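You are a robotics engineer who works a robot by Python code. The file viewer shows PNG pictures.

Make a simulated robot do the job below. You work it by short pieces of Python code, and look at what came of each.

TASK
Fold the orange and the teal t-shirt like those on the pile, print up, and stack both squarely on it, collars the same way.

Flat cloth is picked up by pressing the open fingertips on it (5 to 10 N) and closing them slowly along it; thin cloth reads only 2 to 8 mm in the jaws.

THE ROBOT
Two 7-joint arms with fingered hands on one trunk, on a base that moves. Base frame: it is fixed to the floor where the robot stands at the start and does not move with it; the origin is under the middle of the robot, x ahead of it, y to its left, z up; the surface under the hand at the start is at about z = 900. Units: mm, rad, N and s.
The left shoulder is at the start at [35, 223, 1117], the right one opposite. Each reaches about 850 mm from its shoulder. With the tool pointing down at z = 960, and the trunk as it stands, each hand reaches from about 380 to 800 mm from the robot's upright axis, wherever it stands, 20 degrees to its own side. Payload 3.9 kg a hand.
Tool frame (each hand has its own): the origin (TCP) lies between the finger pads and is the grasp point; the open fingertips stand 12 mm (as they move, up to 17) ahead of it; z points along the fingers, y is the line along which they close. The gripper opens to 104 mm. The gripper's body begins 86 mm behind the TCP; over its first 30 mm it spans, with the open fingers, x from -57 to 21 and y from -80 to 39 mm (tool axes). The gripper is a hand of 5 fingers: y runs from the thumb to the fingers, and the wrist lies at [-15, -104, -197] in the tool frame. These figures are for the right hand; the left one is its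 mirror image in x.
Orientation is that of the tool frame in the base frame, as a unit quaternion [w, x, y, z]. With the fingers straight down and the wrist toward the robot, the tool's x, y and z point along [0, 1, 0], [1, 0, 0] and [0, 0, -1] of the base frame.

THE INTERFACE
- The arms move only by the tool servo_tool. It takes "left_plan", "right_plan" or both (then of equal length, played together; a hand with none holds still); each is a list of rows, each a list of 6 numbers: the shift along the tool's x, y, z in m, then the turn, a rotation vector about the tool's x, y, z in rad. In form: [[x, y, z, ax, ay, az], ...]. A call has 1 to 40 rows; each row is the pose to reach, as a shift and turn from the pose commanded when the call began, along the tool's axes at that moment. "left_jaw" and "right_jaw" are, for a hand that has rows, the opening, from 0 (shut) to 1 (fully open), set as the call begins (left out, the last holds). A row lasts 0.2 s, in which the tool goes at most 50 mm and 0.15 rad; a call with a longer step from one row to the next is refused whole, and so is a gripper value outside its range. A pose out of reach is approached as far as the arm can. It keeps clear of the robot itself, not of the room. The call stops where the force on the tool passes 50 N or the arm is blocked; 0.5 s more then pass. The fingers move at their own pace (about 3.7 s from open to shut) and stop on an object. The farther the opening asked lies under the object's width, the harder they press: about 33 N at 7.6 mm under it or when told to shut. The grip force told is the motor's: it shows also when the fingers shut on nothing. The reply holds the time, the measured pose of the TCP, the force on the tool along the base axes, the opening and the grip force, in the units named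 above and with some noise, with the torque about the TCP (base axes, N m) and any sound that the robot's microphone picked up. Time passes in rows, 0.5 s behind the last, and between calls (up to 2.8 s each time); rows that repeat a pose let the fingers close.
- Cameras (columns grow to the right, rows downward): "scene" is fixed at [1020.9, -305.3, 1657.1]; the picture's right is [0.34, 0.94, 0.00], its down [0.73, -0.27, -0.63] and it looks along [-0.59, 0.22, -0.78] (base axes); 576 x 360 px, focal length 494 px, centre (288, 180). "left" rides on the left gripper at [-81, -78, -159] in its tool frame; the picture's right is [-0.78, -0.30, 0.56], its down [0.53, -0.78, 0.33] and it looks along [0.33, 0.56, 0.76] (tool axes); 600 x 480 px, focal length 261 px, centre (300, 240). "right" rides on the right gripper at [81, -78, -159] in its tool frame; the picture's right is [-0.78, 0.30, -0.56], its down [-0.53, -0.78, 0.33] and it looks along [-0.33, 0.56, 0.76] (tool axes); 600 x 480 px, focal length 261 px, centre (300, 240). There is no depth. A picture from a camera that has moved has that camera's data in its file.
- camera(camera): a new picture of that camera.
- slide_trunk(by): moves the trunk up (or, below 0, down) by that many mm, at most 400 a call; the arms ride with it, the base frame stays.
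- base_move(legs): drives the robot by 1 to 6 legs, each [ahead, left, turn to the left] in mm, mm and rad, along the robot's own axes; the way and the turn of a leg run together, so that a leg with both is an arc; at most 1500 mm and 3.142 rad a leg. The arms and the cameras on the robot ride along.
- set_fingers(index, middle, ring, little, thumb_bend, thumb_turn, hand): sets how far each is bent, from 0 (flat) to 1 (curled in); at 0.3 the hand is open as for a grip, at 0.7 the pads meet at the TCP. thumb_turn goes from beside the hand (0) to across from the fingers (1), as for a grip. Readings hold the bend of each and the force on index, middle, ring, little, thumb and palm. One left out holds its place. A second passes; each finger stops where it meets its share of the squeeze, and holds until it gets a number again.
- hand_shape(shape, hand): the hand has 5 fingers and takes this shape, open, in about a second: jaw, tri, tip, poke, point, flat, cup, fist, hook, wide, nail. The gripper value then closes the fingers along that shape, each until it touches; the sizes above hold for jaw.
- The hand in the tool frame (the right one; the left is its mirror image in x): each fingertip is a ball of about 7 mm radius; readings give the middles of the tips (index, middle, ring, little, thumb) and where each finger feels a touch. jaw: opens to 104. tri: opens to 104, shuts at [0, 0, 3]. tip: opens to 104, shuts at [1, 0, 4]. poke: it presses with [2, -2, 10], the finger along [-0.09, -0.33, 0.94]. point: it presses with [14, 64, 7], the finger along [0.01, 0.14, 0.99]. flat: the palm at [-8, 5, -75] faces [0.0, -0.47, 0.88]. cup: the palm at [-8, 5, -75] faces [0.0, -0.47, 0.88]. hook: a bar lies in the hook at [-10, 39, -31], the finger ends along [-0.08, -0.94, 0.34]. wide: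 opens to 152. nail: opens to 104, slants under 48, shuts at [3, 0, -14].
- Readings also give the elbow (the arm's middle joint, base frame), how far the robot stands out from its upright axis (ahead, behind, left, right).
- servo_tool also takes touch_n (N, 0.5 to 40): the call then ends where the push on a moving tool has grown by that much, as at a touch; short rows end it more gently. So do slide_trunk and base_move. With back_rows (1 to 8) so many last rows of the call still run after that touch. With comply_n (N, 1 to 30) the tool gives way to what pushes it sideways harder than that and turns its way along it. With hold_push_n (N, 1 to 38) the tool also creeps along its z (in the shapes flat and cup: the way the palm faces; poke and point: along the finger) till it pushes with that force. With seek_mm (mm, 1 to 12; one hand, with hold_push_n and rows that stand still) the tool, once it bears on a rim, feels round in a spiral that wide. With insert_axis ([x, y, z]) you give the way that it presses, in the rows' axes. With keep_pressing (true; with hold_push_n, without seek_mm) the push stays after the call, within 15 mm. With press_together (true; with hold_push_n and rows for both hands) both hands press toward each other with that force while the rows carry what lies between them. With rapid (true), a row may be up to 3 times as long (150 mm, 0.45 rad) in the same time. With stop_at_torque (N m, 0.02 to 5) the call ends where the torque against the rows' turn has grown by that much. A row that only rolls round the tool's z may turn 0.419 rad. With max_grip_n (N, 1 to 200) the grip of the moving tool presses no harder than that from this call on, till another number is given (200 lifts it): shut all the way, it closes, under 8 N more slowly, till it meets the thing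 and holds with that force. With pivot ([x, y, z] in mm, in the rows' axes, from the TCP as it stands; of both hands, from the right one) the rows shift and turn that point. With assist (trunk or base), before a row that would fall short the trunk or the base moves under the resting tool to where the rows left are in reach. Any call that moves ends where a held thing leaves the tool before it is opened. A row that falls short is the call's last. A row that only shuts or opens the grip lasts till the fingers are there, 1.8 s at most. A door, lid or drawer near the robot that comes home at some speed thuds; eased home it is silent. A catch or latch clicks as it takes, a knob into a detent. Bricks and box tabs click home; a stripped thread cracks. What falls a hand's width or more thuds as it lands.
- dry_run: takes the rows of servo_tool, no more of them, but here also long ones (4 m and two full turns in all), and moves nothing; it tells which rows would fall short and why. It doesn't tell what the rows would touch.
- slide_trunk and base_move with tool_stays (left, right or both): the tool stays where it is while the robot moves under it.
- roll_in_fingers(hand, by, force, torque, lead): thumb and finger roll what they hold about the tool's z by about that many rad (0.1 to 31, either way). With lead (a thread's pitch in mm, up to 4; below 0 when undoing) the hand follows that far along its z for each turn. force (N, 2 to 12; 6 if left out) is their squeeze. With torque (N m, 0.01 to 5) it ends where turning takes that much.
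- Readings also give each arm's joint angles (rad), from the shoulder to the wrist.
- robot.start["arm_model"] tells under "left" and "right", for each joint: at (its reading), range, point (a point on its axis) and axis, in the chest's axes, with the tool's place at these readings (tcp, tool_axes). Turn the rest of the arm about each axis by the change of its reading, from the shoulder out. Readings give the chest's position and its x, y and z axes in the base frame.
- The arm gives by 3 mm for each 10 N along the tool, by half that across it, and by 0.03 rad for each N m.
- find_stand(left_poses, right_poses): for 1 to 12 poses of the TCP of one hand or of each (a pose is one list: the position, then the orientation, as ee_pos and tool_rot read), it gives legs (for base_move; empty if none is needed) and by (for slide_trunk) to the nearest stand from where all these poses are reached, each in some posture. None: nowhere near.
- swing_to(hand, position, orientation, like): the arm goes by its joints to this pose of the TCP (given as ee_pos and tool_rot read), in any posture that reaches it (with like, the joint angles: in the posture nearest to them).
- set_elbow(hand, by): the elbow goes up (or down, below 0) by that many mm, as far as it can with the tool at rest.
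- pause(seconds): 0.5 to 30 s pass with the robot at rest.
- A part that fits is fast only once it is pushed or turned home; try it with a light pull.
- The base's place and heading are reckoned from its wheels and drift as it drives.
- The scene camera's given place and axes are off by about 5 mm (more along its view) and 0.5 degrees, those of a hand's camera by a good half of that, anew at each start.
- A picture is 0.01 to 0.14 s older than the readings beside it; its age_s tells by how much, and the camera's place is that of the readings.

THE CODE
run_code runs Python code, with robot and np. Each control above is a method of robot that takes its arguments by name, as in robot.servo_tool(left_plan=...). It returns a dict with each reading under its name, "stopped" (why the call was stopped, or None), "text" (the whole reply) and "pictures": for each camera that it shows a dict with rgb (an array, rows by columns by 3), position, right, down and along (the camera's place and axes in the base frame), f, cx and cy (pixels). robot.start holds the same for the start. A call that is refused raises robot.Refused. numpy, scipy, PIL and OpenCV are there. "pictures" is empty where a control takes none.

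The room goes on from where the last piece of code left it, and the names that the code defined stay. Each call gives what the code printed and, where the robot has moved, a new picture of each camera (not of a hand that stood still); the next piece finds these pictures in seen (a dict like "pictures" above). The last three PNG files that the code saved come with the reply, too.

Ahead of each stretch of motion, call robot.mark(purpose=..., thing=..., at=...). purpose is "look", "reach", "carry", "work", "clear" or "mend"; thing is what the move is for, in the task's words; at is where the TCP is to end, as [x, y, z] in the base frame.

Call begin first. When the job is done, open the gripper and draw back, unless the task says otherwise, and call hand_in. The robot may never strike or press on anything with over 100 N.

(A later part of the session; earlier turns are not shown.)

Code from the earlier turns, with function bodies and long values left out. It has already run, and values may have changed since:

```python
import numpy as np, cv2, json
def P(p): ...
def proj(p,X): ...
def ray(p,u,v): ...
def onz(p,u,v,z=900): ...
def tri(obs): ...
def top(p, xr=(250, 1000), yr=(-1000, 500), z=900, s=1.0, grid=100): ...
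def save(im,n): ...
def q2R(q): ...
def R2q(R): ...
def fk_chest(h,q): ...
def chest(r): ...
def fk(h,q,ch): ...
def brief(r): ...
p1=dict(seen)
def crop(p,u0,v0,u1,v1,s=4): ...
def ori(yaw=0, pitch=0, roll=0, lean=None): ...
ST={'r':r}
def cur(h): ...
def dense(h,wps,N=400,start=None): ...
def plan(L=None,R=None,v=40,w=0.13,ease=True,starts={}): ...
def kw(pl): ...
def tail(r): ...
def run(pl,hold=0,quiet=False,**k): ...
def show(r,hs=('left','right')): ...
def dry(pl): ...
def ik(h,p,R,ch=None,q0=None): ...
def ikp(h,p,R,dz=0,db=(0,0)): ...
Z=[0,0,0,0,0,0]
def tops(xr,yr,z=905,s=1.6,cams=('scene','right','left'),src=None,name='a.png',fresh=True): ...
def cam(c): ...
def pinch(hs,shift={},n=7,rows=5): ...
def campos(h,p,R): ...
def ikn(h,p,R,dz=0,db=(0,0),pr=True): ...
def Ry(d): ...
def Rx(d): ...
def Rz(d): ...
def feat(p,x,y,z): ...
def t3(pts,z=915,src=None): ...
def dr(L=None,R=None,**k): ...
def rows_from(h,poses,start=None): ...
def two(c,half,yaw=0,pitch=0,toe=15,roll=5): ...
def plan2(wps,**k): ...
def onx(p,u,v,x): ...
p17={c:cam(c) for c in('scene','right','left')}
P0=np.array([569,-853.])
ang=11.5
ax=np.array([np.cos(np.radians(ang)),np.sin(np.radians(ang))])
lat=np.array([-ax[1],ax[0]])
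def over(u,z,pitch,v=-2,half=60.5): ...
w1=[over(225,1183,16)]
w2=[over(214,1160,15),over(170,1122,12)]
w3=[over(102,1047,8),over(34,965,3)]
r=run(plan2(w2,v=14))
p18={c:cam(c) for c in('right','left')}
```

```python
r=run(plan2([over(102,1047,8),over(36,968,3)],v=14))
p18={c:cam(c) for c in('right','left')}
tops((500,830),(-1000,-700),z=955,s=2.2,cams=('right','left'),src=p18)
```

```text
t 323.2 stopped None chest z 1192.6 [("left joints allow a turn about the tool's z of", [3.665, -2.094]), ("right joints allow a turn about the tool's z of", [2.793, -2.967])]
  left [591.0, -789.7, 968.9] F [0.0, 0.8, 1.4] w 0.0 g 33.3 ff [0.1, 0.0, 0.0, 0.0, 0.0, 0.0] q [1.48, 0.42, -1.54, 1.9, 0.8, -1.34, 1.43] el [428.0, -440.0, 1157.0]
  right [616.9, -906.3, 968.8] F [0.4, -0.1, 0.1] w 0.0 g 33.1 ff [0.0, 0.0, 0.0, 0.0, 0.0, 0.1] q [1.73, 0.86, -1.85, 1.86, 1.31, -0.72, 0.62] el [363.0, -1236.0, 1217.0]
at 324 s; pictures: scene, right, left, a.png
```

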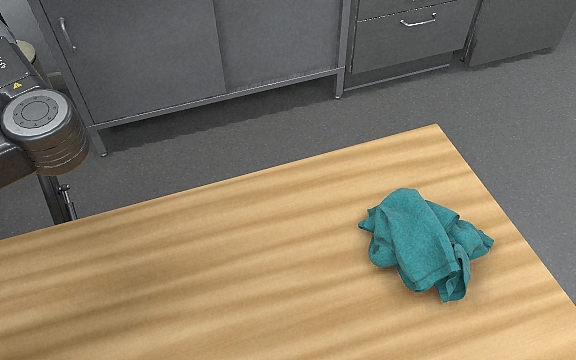

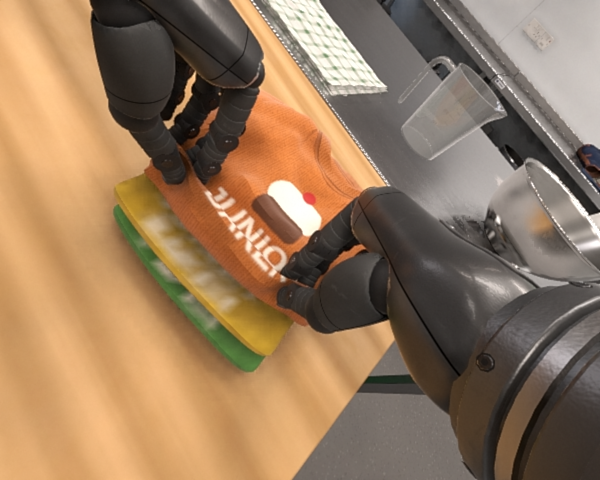

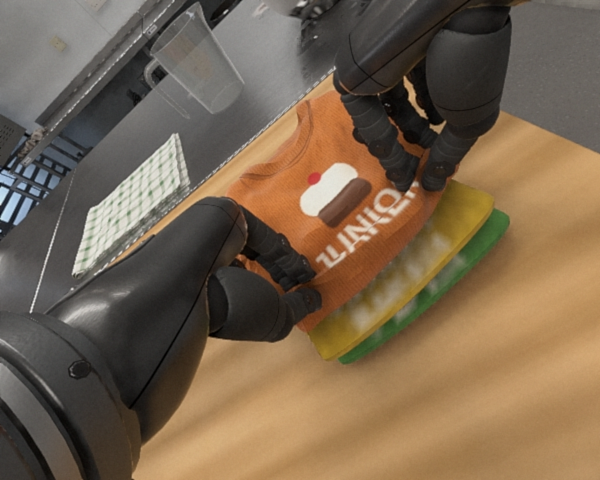

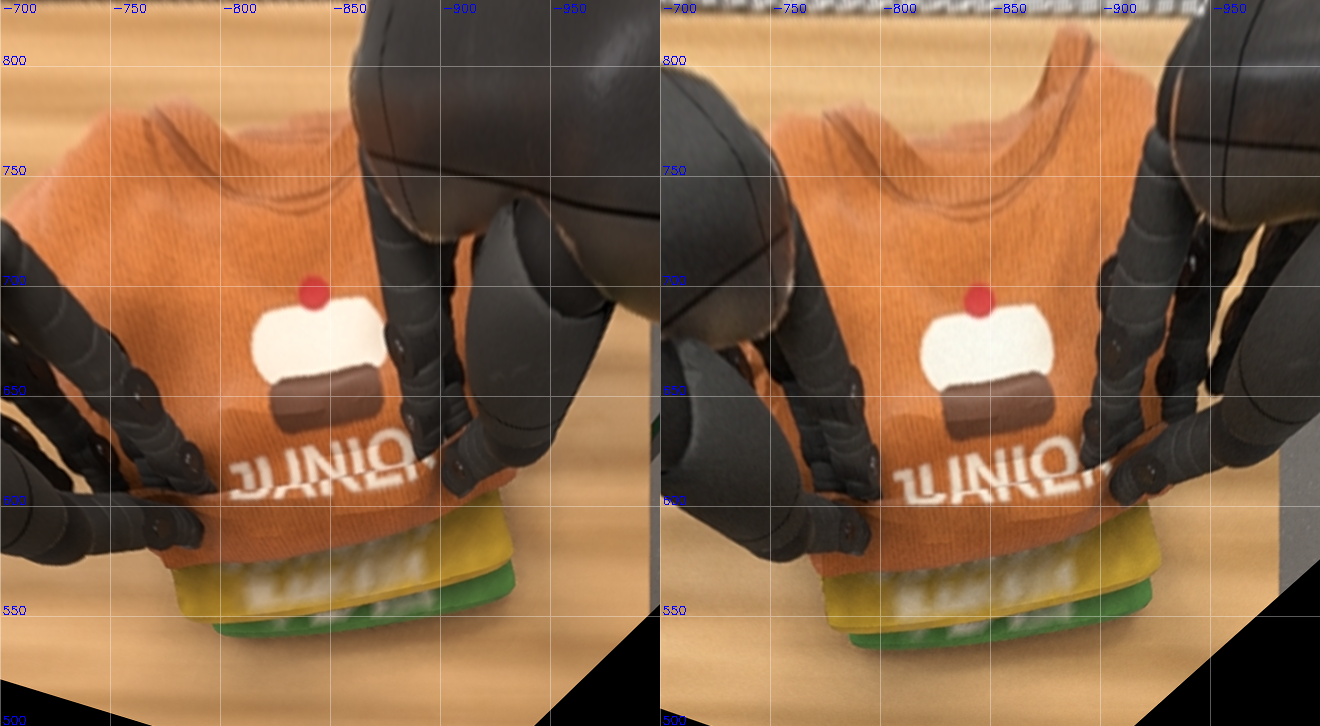

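```python
r=run(plan2([over(23,967,2,v=1)],v=6,ease=False),quiet=True)
robot.mark(purpose='clear',thing='folded orange t-shirt on the pile',at=[590,-915,1040])
r=run(plan2([over(19,963,0,v=1)],v=1,w=0.01,ease=False),left_jaw=0.36,right_jaw=0.36,hold=2)
r=run(plan2([over(17,1000,0,v=1,half=63),over(40,1060,0,v=1,half=95)],v=25))
p18={c:cam(c) for c in('right','left')}
tops((500,830),(-1000,-700),z=955,s=2.2,cams=('right','left'),src=p18)
```

```text
t 327.9 stopped None chest z 1190.6 [('left_mean force', [0.14, 1.21, 1.95]), ('right_mean force', [1.05, 0.52, 0.86]), ("left joints allow a turn about the tool's z of", [3.84, -1.92]), ("right joints allow a turn about the tool's z of", [2.967, -3.142])]
  left [574.8, -789.0, 963.0] F [0.2, 1.1, 2.0] w 38.4 g 0.1 ff [0.0, 0.1, 0.1, 0.0, 0.0, 0.1] q [1.49, 0.43, -1.55, 1.93, 0.84, -1.35, 1.46] el [427.0, -436.0, 1157.0]
  right [600.6, -907.8, 962.9] F [1.2, 0.5, 0.8] w 39.0 g 0.0 ff [0.0, 0.0, 0.0, 0.0, 0.0, 0.1] q [1.76, 0.86, -1.88, 1.89, 1.34, -0.74, 0.64] el [360.0, -1239.0, 1220.0]
t 330.3 stopped None chest z 1191.0 [("left joints allow a turn about the tool's z of", [3.491, -2.443]), ("right joints allow a turn about the tool's z of", [3.142, -2.094])]
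  left [587.2, -751.8, 1058.6] F [-0.8, 0.7, 0.1] w 38.8 g 0.0 ff [0.1, 0.1, 0.0, 0.1, 0.0, 0.0] q [1.64, 0.52, -1.41, 1.92, 1.09, -1.43, 1.31] el [416.0, -410.0, 1206.0]
  right [628.2, -936.0, 1060.2] F [0.4, 0.0, -0.8] w 39.1 g 0.0 ff [0.1, 0.0, 0.0, 0.0, 0.0, 0.0] q [1.9, 0.88, -1.78, 1.76, 1.65, -0.92, 0.38] el [350.0, -1242.0, 1253.0]
at 330 s; pictures: scene, right, left, a.png
```

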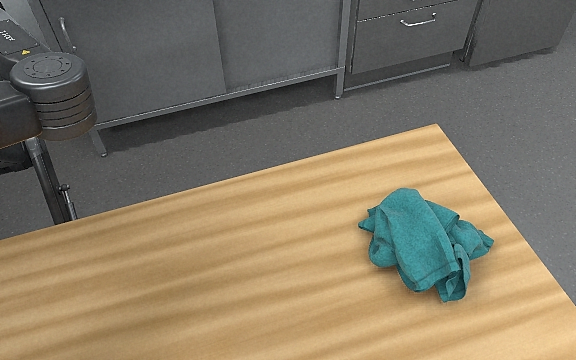

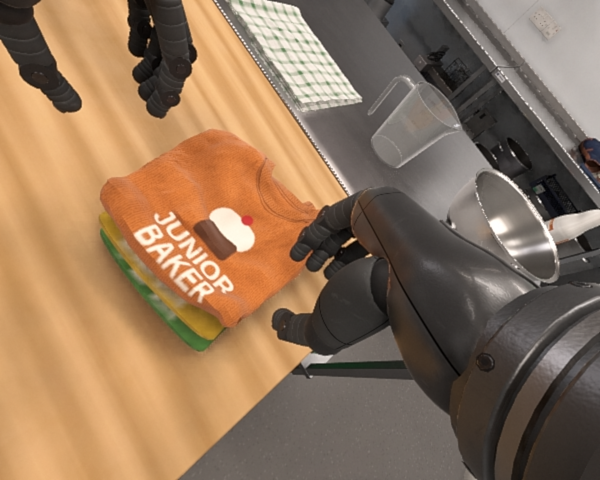

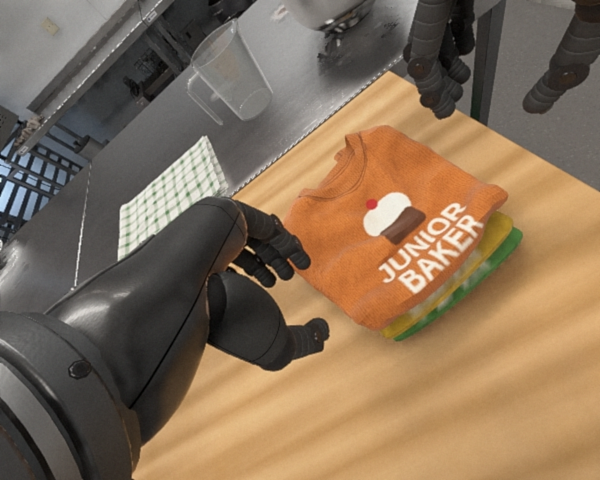

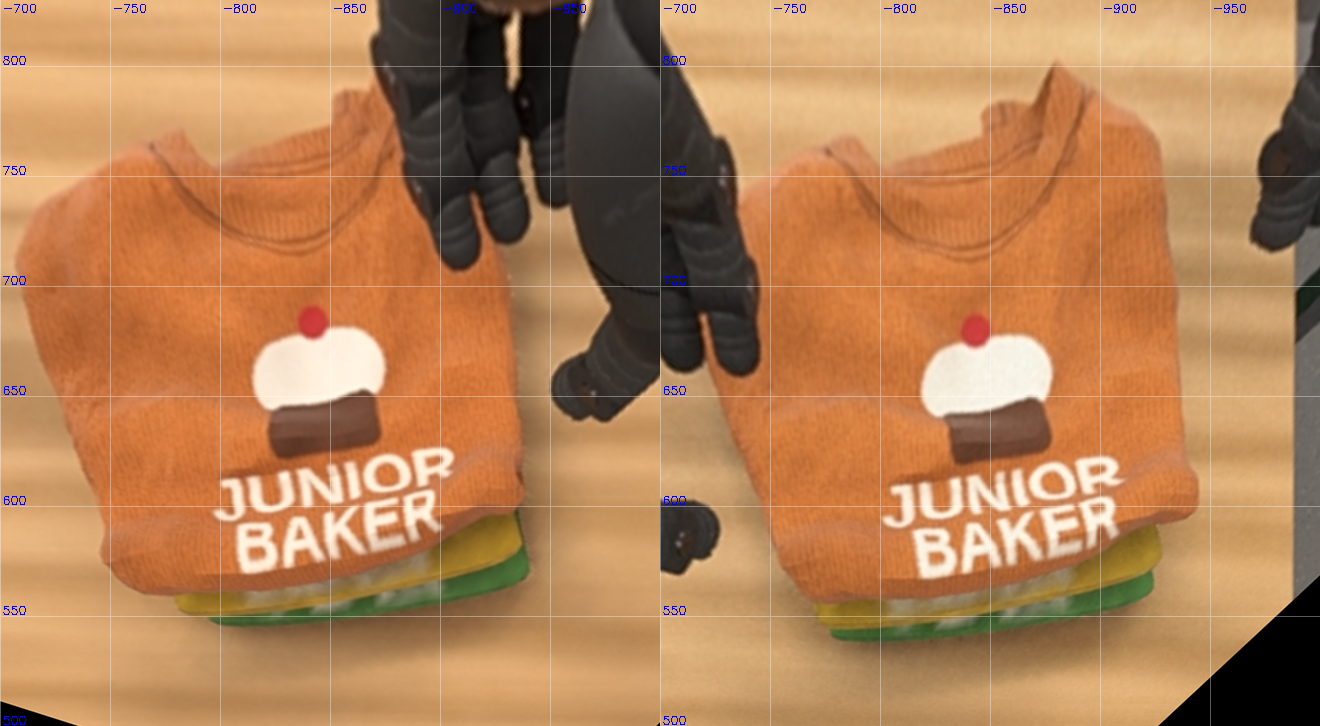

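```python
def uv(X): d=np.array(X[:2])-P0; return np.round([d@ax,d@lat,X[2]],0)
for n,a,b in[('cherry',(683,-842),(680,-843)),('J',(595,-798),(591,-802)),('R',(616,-905),(613,-911)),('collarL',(771,-782),(768,-788)),('collarR',(800,-872),(802,-880)),('near L corner',(562,-768),(557,-771)),('near R corner',(603,-938),(600,-944)),('yellow nl',(552,-783),(545,-773)),('green nr',(568,-939),(560,-923)),('cup',(625,-824),(620,-834))]:
    X,e=t3(dict(right=a,left=b),955,p18); print(n,X.round(),uv(X),e)
save(np.hstack([crop(p18['right'],85,115,335,365,3.4),crop(p18['left'],280,110,530,360,3.4)]),'a.png')
```

```text
cherry [ 681. -843.  956.] [112. -12. 956.] [[-0.9, 0.7], [-0.8, -0.8]]
J [ 591. -802.  961.] [ 32.  46. 961.] [[-2.0, 1.3], [-1.7, -1.6]]
R [ 610. -906.  967.] [ 30. -60. 967.] [[-1.6, 1.3], [-1.7, -1.3]]
collarL [ 760. -788.  966.] [200.  25. 966.] [[-0.8, 0.7], [-0.8, -0.7]]
collarR [ 784. -875.  972.] [206. -65. 972.] [[0.0, -0.1], [0.0, 0.0]]
near L corner [ 559. -771.  959.] [  6.  82. 959.] [[-2.8, 1.5], [-2.0, -2.2]]
near R corner [ 598. -938.  967.] [ 11. -89. 967.] [[-1.6, 1.5], [-2.0, -1.3]]
yellow nl [ 552. -769.  928.] [ -0.  85. 928.] [[-2.6, 1.4], [-1.9, -2.1]]
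green nr [ 571. -941.  912.] [-15. -87. 912.] [[-2.1, 1.9], [-2.5, -1.6]]
cup [ 615. -832.  973.] [ 50.  12. 973.] [[-2.5, 1.8], [-2.3, -2.1]]
at 330 s; pictures: a.png
```

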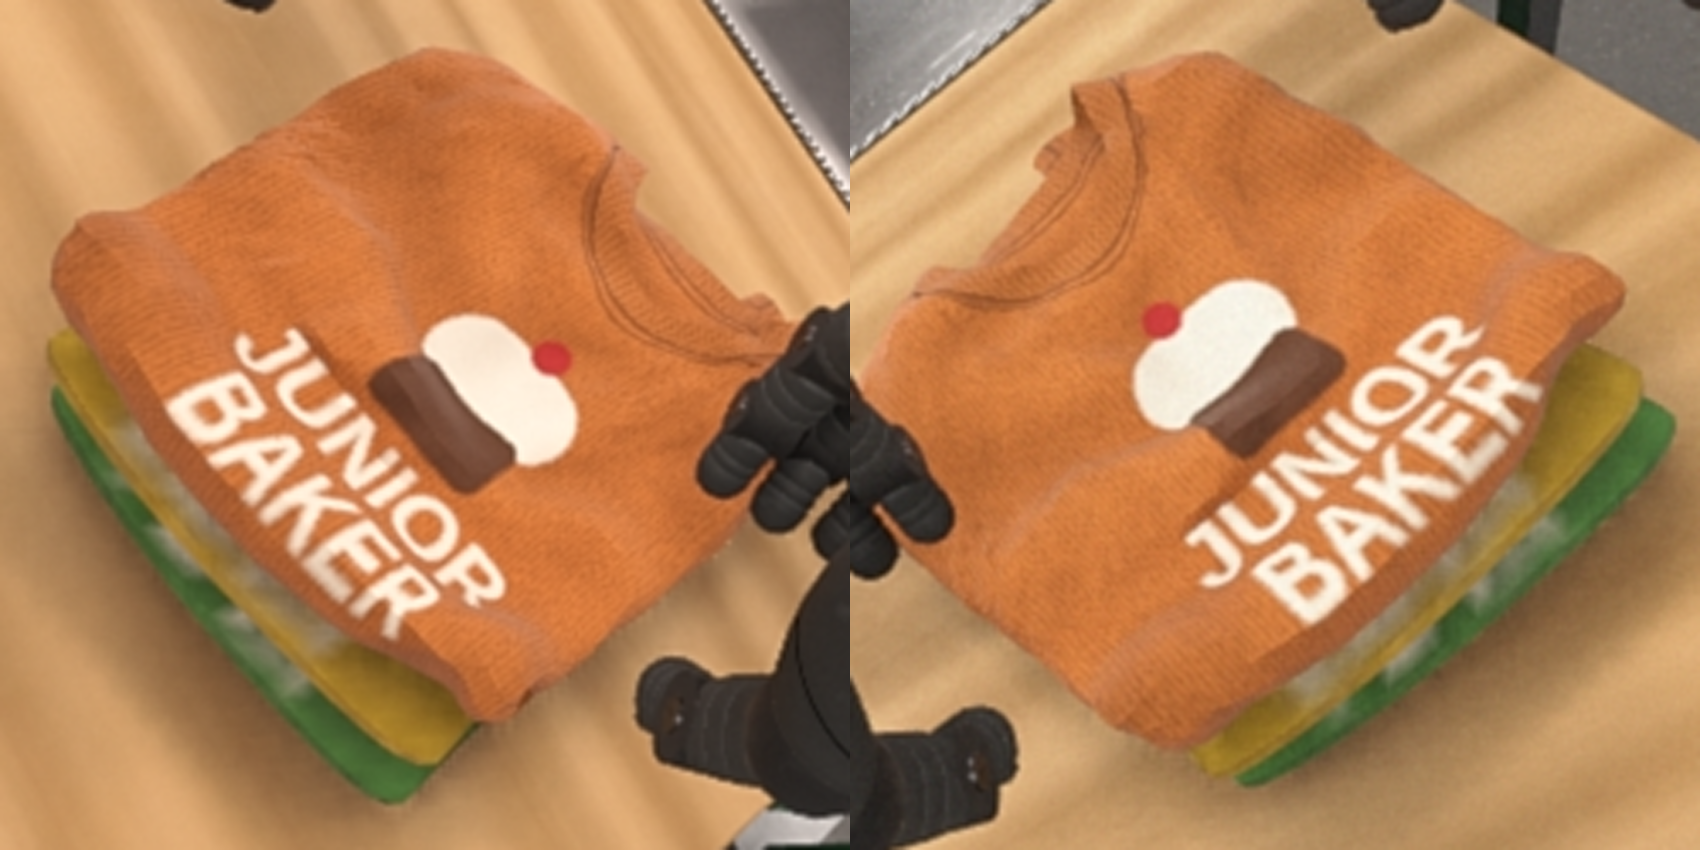

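```python
for nm,p,pts in(('p1 right',p1['right'],[(342,461),(363,341),(0,330)]),('now right',p18['right'],[(178,479),(313,353)]),('now left',p18['left'],[(389,69),(599,191),(235,193)])):
    print(nm,[onz(p,u,v,900).round().tolist() for u,v in pts])
print('cherry first',onz(p1['right'],308.7,237.5,938).round())
print('yellow nl first',onz(p1['right'],256,270,930).round(),'green nl',onz(p1['right'],251,273,912).round(),'now', onz(p18['right'],99,216,930).round(), onz(p18['right'],100,231,912).round())
```

```text
p1 right [[378.0, -1040.0, 900.0], [582.0, -1041.0, 900.0], [386.0, -537.0, 900.0]]
now right [[508.0, -1026.0, 900.0], [690.0, -1029.0, 900.0]]
now left [[926.0, -1029.0, 900.0], [569.0, -1025.0, 900.0], [931.0, -664.0, 900.0]]
cherry first [ 695. -821.  938.]
yellow nl first [ 582. -754.  930.] green nl [ 581. -753.  912.] now [ 555. -769.  930.] [ 550. -776.  912.]
at 330 s; pictures: none, as the robot has not moved
```

```python
def palm(h,c,yaw,pitch=28):
    R=ori(yaw,pitch); return np.array(c,float)-R@np.array([-8 if h=='right' else 8,5,-75]),R
pc=P0+38*ax-52*lat
pa_,Ra_=palm('right',[*pc,1005],ang+88)
print(pa_.round()); ikn('right',pa_,Ra_); ikn('right',pa_-[0,0,50],Ra_)
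LP=ori(15,45); ikn('left',[525,-835,918],LP)
save(np.hstack([top(p18[c],xr=(500,640),yr=(-970,-740),z=910,s=3,grid=50) for c in('right','left')]),'a.png')
```

```text
[ 604. -867.  936.]
right [604.0, -867.0, 936.0] err 0.0 margin 0.61 [ 0.94  0.55 -0.79  1.25  2.01 -1.39 -1.31] el [  370. -1160.  1027.] wr [  649. -1047.  1062.]
right [604.0, -867.0, 886.0] err 0.0 margin 0.62 [ 0.88  0.51 -0.78  1.16  1.98 -1.39 -1.43] el [  364. -1149.  1009.] wr [  649. -1047.  1012.]
left [525, -835, 918] err 0.0 margin 0.32 [ 0.34 -0.08 -1.21  1.8  -1.15 -1.61  1.17] el [ 232. -602.  883.] wr [ 315. -876.  984.]
at 330 s; pictures: a.png
```

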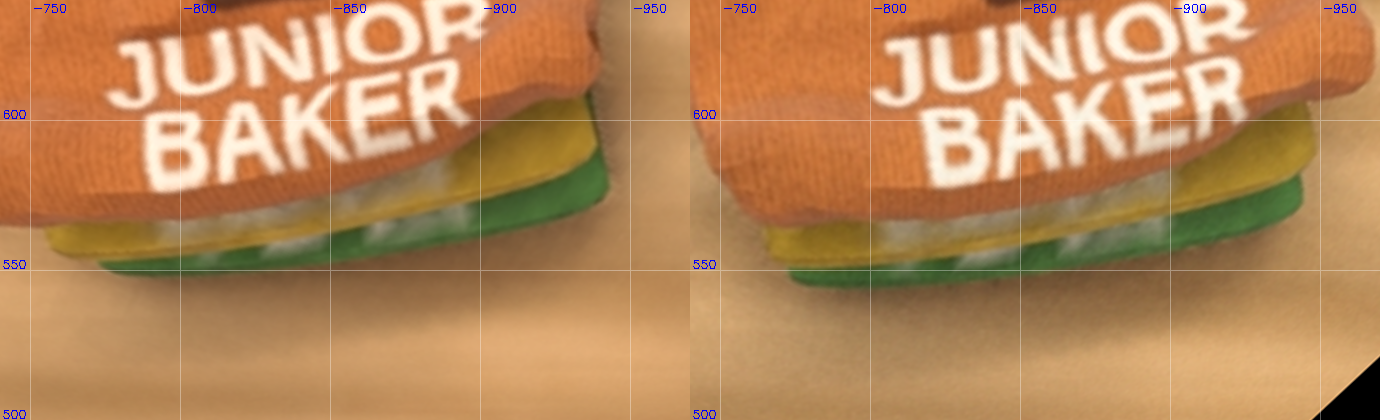

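```python
robot.mark(purpose='work',thing='folded orange t-shirt, pat it flat',at=[604,-867,890])
r=robot.hand_shape(shape='flat',hand='right'); ST['r']=r; print(r['right_fingertips'])
pl=plan(R=[(pa_+[0,-10,40],ori(ang+75,22,3)),(pa_-[0,0,18],Ra_)],L=[([565,-690,1065],ori(-35,0,-3)),([560,-650,1060],ori(-55,0,0))],v=35)
dry(pl)
```

```text
[[11.1, 92.4, -21.8], [-11.7, 104.0, -16.2], [-33.4, 95.7, -20.8], [-53.5, 71.4, -31.9], [47.8, 54.2, -45.7]]
every row is in reach
left fingertips at the last pose, as now bent (base frame): [[571.0, -675.0, 1056.0], [584.0, -665.0, 1057.0], [598.0, -657.0, 1060.0], [612.0, -650.0, 1072.0], [545.0, -628.0, 1057.0]]
right fingertips at the last pose, as now bent (base frame): [[581.0, -799.0, 980.0], [601.0, -783.0, 981.0], [624.0, -789.0, 981.0], [649.0, -812.0, 980.0], [553.0, -850.0, 984.0]]
at 331 s; pictures: scene, right
```

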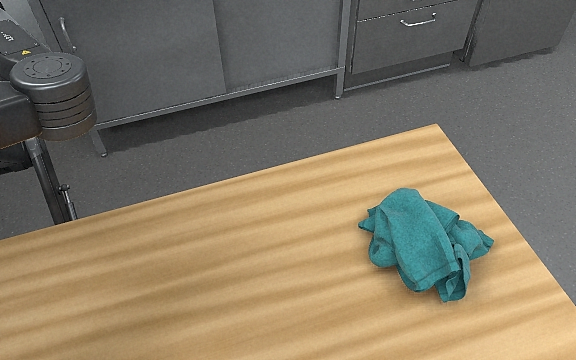

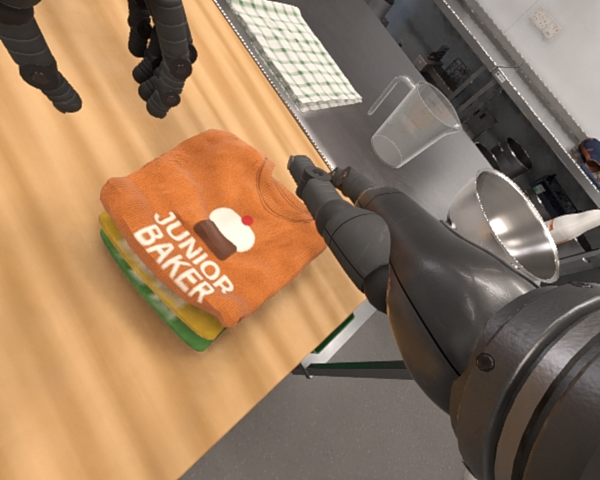

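```python
r=run(pl,quiet=True)
r=robot.servo_tool(right_plan=[Z]*9,hold_push_n=12); ST['r']=r; show(r,('right',))
p_,R_=cur('right'); print('palm',(p_+R_@np.array([-8,5,-75])).round(), [(p_+R_@np.array(t)).round().tolist() for t in r['right_fingertips']])
def tipat(c,R,t=(-11.7,104,-16.2)): return np.array(c,float)-R@np.array(t),R
RP=ori(22,-12)
robot.mark(purpose='mend',thing='the pile, nudge it back',at=list(tipat([575,-850,912],RP)[0]))
pl=plan(R=[(p_+[0,0,50],R_),tipat([560,-830,1000],ori(60,8)),tipat([530,-868,945],RP)],v=35)
dry(pl); r=run(pl)
p19={c:cam(c) for c in('right','left')}
tops((500,830),(-1000,-700),z=955,s=2.2,cams=('right','left'),src=p19)
```

```text
t 337.1 stopped None chest z 1191.1 [('left_mean force', [-0.57, 0.84, 0.29]), ('right_mean force', [0.12, 0.12, 3.87]), ("right joints allow a turn about the tool's z of", [1.047, -1.745])]
  right [604.9, -867.4, 890.1] F [0.2, 0.5, 9.4] w 0.0 g 0.0 ff [0.0, 0.0, 0.0, 0.0, 0.0, 0.1] q [1.14, 0.63, -1.32, 1.16, 2.42, -1.18, -1.59] el [383.0, -1180.0, 1074.0]
palm [ 618. -897.  959.] [[581.0, -797.0, 959.0], [600.0, -784.0, 958.0], [624.0, -789.0, 958.0], [650.0, -810.0, 960.0], [560.0, -848.0, 959.0]]
every row is in reach
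right fingertips at the last pose, as now bent (base frame): [[515.0, -848.0, 950.0], [531.0, -865.0, 943.0], [533.0, -888.0, 949.0], [524.0, -916.0, 966.0], [473.0, -834.0, 981.0]]
t 340.9 stopped None chest z 1189.9 [("right joints allow a turn about the tool's z of", [1.745, -4.189])]
  right [427.2, -895.9, 946.7] F [0.1, 0.3, -0.4] w 96.0 g 0.0 ff [0.0, 0.1, 0.0, 0.1, 0.1, 0.0] q [1.63, 0.84, -1.72, 2.44, 1.07, -1.35, 1.3] el [369.0, -1232.0, 1193.0]
at 341 s; pictures: scene, right, left, a.png
```

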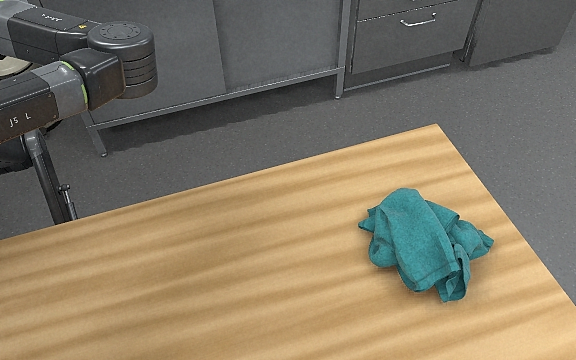

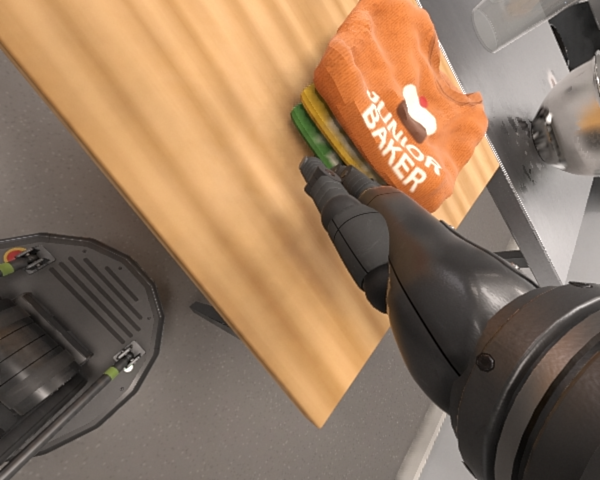

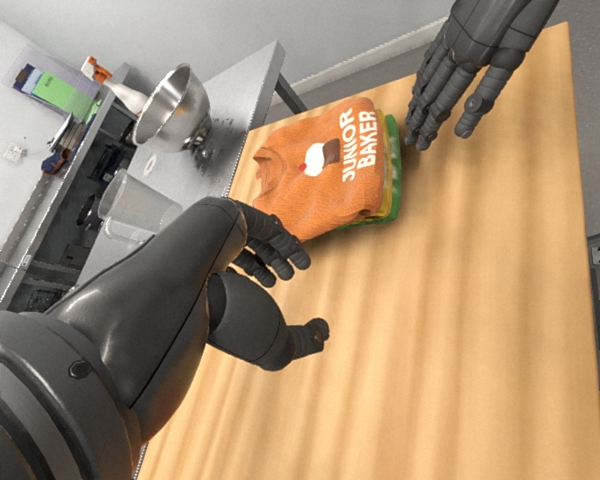

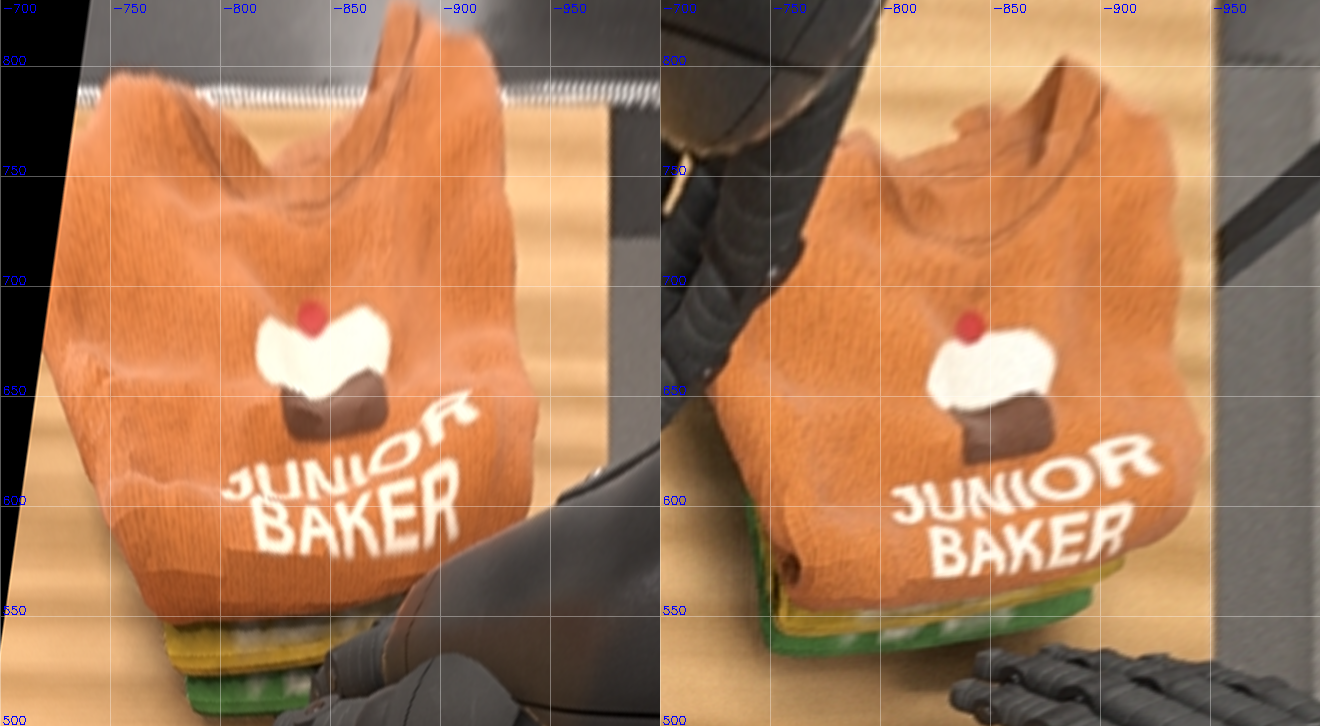

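```python
pl=plan(R=[tipat([535,-873,911],RP),tipat([547,-868,911],RP),tipat([568,-848,911],RP)],v=8)
dry(pl); r=run(pl)
robot.mark(purpose='clear',thing='the pile',at=[480,-880,1040])
r=run(plan(R=[tipat([545,-855,925],RP),tipat([560,-850,1050],ori(20,-3))],v=35),quiet=True)
p19={c:cam(c) for c in('right','left')}
tops((500,850),(-1000,-680),z=930,s=2.2,cams=('right','left'),src=p19)
```

```text
every row is in reach
right fingertips at the last pose, as now bent (base frame): [[553.0, -828.0, 920.0], [570.0, -845.0, 913.0], [571.0, -869.0, 919.0], [562.0, -897.0, 936.0], [512.0, -815.0, 951.0]]
t 343.6 stopped None chest z 1190.8 [('right_touch', [None, [-14.6, 114.1, -20.2], None, None, None]), ("right joints allow a turn about the tool's z of", [1.92, -4.014])]
  right [466.7, -876.8, 916.2] F [-0.6, 0.1, -0.4] w 96.0 g 0.0 ff [0.1, 0.6, 0.0, 0.1, 0.0, 0.0] q [1.56, 0.76, -1.75, 2.27, 1.0, -1.27, 1.24] el [386.0, -1212.0, 1177.0]
at 346 s; pictures: scene, right, a.png
```

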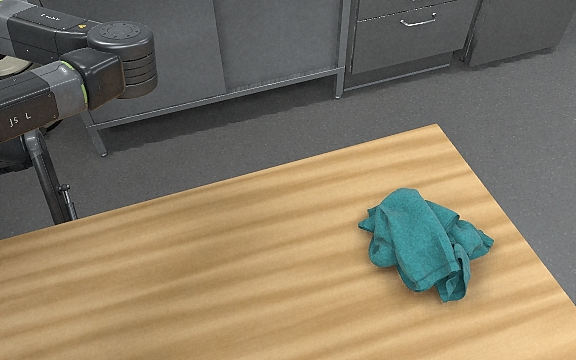

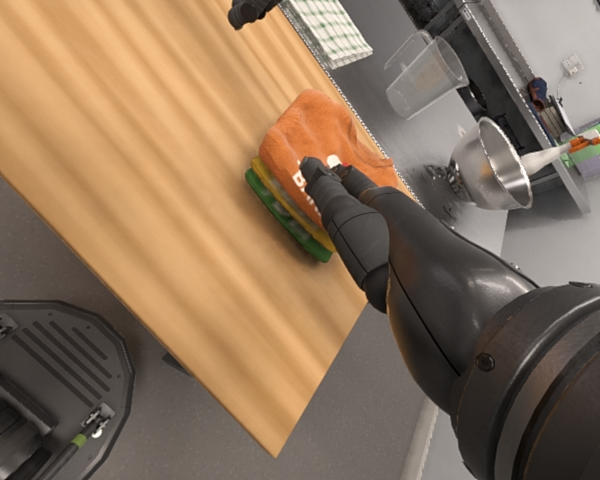

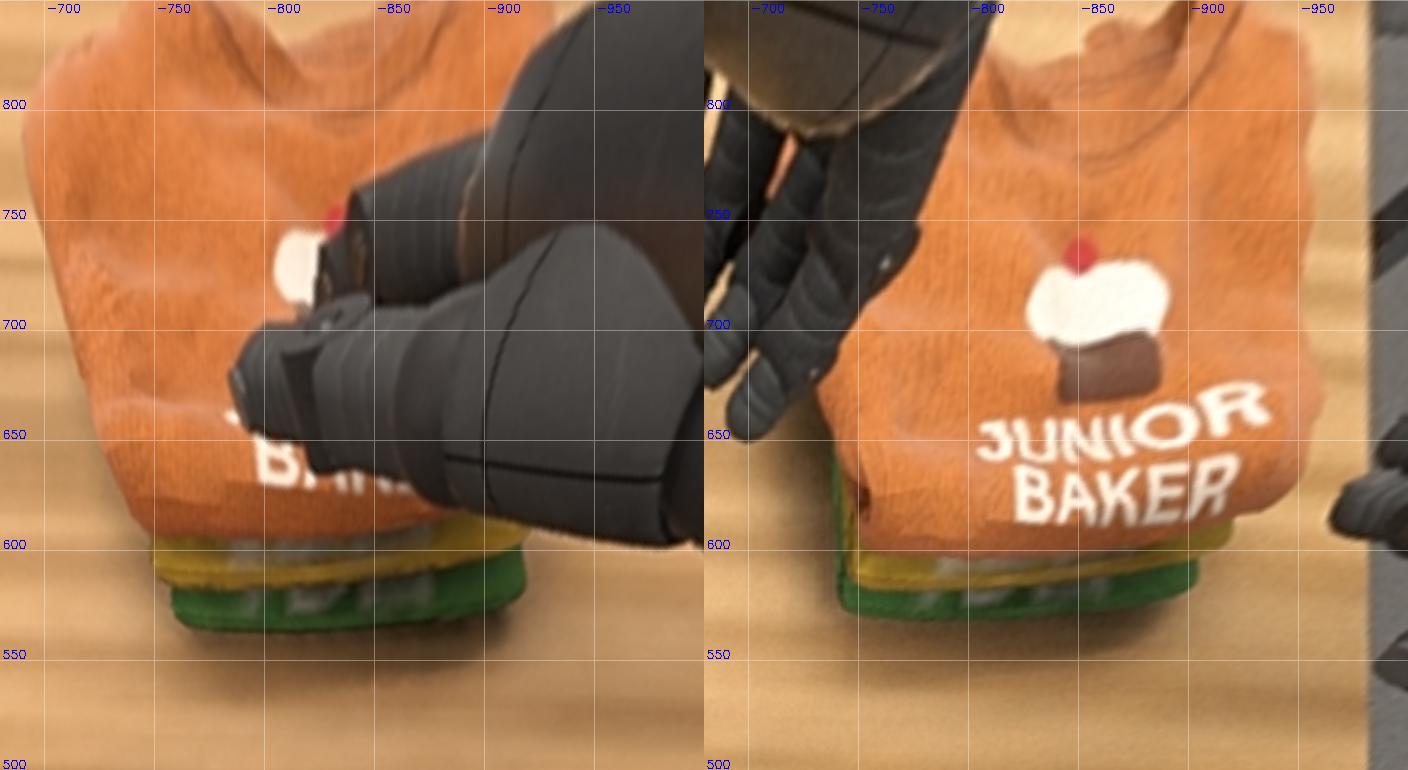

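```python
robot.mark(purpose='reach',thing='teal t-shirt',at=[680,-30,1090])
r=robot.hand_shape(shape='jaw',hand='right'); ST['r']=r
r=robot.base_move(legs=[[25,810,-0.012]]); ST['r']=r; print(r['robot x, y, heading'],r['stopped'])
pl=plan(L=[([680,200,1095],ori(-28,0,-3))],R=[([680,-35,1095],ori(25,0,3))],v=42)
dry(pl); r=run(pl,left_jaw=0.4,right_jaw=0.4)
p20={c:cam(c) for c in('scene','right','left')}
def around(p,X,half,s):
    u,v=proj(p,X)[0]; H,W=p['rgb'].shape[:2]
    u0=int(np.clip(u-half,0,W-2*half)); v0=int(np.clip(v-half,0,H-2*half)); print('crop origin',u0,v0,'scale',s)
    return crop(p,u0,v0,u0+2*half,v0+2*half,s)
save(around(p20['right'],[670,85,940],130,4),'a.png'); save(around(p20['left'],[670,85,940],130,4),'b.png')
```

```text
[131.2, 25.8, -0.005] None
every row is in reach
left fingertips at the last pose, as now bent (base frame): [[700.0, 183.0, 1091.0], [708.0, 198.0, 1092.0], [716.0, 212.0, 1094.0], [725.0, 225.0, 1105.0], [656.0, 213.0, 1092.0]]
right fingertips at the last pose, as now bent (base frame): [[730.0, -4.0, 1092.0], [738.0, -19.0, 1092.0], [744.0, -34.0, 1093.0], [750.0, -50.0, 1112.0], [625.0, -59.0, 1094.0]]
t 353.8 stopped None chest z 1191.6 [("left joints allow a turn about the tool's z of", [1.745, -2.618]), ("right joints allow a turn about the tool's z of", [2.269, -1.745])]
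  left [679.7, 200.6, 1094.5] F [-0.7, 0.7, 0.0] w 41.6 g 0.0 ff [0.0, 0.0, 0.1, 0.1, 0.0, 0.1] q [1.65, 0.82, -1.32, 1.65, 1.44, -1.23, 0.38] el [390.0, 475.0, 1208.0]
  right [679.6, -34.1, 1095.4] F [0.4, 0.5, -0.4] w 42.2 g 0.0 ff [0.0, 0.0, 0.0, 0.1, 0.0, 0.1] q [1.76, 0.56, -1.48, 1.61, 1.36, -1.19, 0.69] el [433.0, -353.0, 1239.0]
crop origin 31 110 scale 4
crop origin 302 111 scale 4
at 354 s; pictures: scene, right, left, a.png, b.png
```

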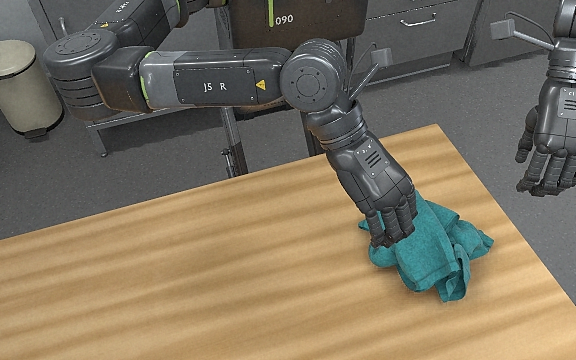

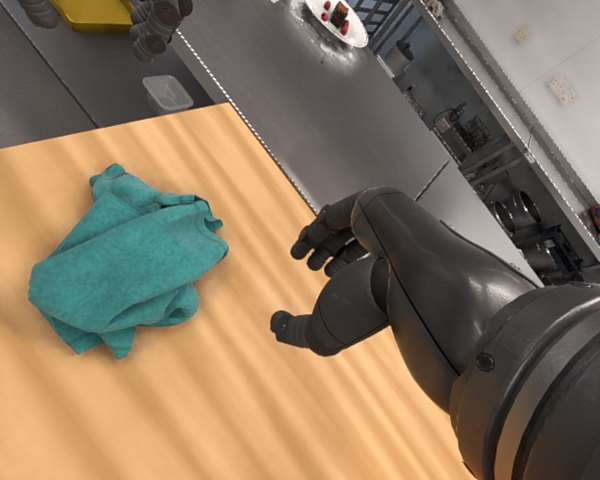

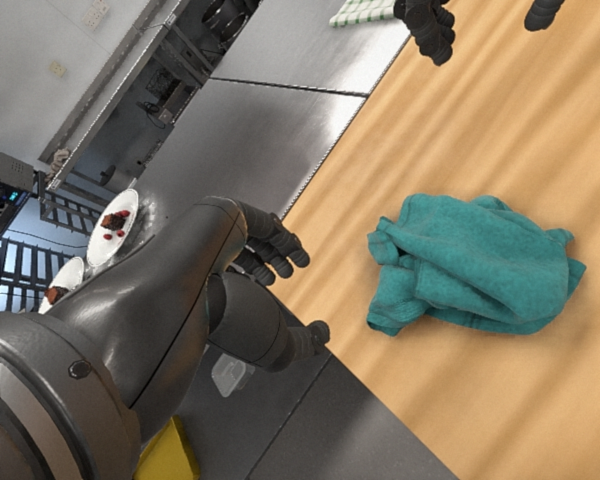

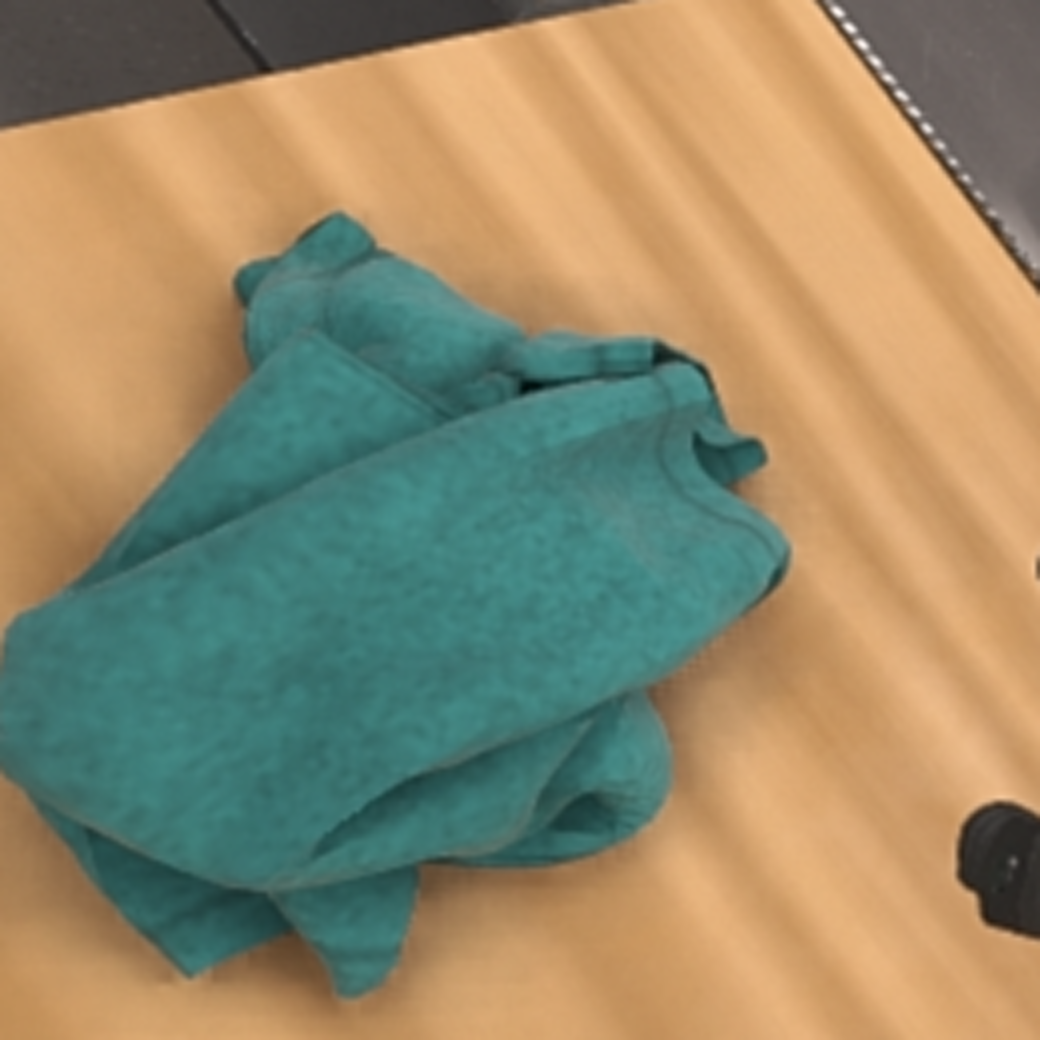

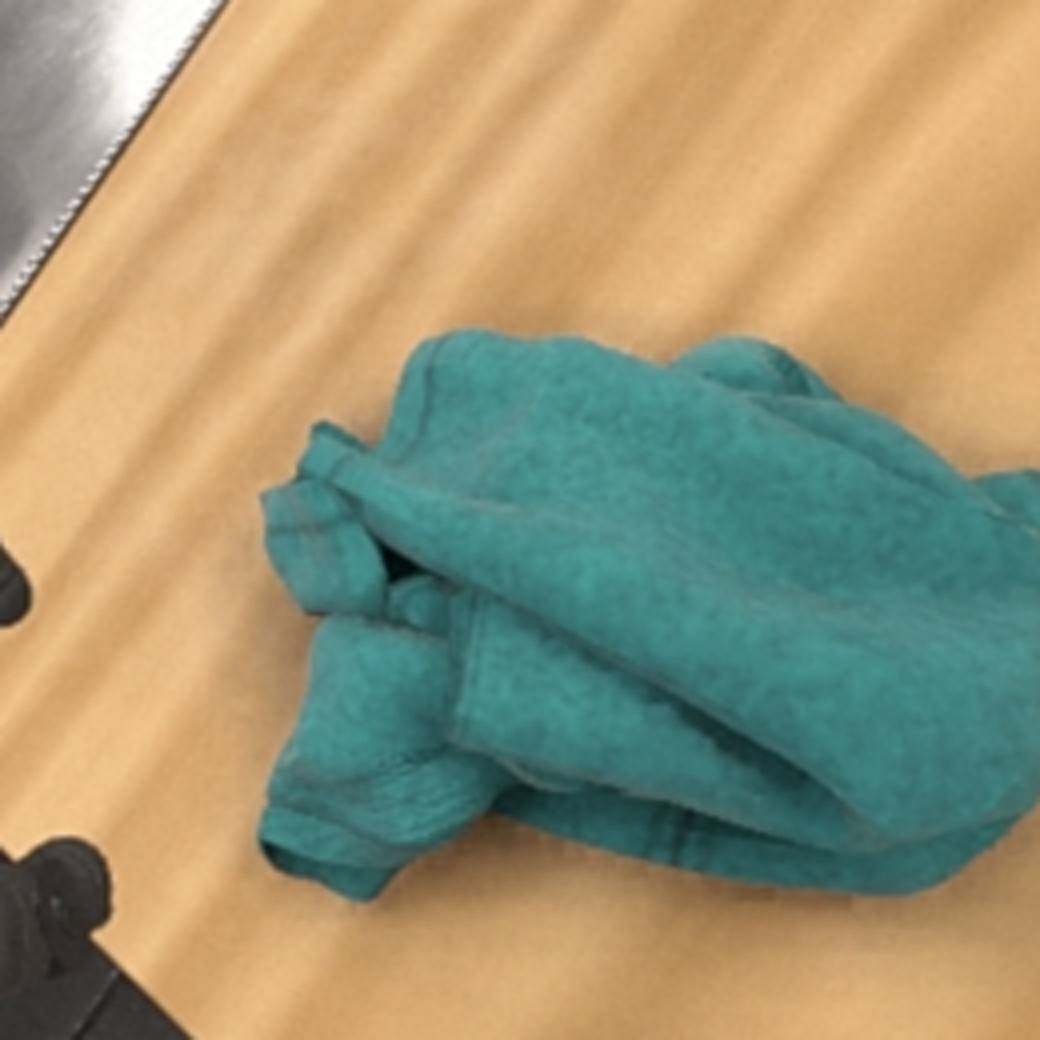

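```python
def camavg(c,n=8):
    ps=[cam(c) for _ in range(n)]; p=dict(ps[-1]); p['rgb']=np.mean([q['rgb'].astype(float) for q in ps],0); return p
def enh(p,u0,v0,u1,v1,s,gain=1.0):
    im=np.asarray(p['rgb'],float)[v0:v1,u0:u1]
    im=cv2.resize(im,None,fx=s,fy=s,interpolation=cv2.INTER_LANCZOS4)
    g=im[...,1]*0.6+im[...,2]*0.4
    g=g+gain*(g-cv2.GaussianBlur(g,(0,0),s*2.5))
    lo,hi=np.percentile(g,1),np.percentile(g,99.5)
    g=np.clip((g-lo)/(hi-lo),0,1)**0.8*255
    return np.repeat(g[...,None],3,2).astype('u1')
pA={c:camavg(c) for c in('scene','right','left')}
save(enh(pA['scene'],400,205,500,310,10),'a.png')
save(np.hstack([enh(pA['right'],140,170,240,280,8),enh(pA['left'],355,180,455,290,8)]),'b.png')
```

```text
at 354 s; pictures: a.png, b.png
```

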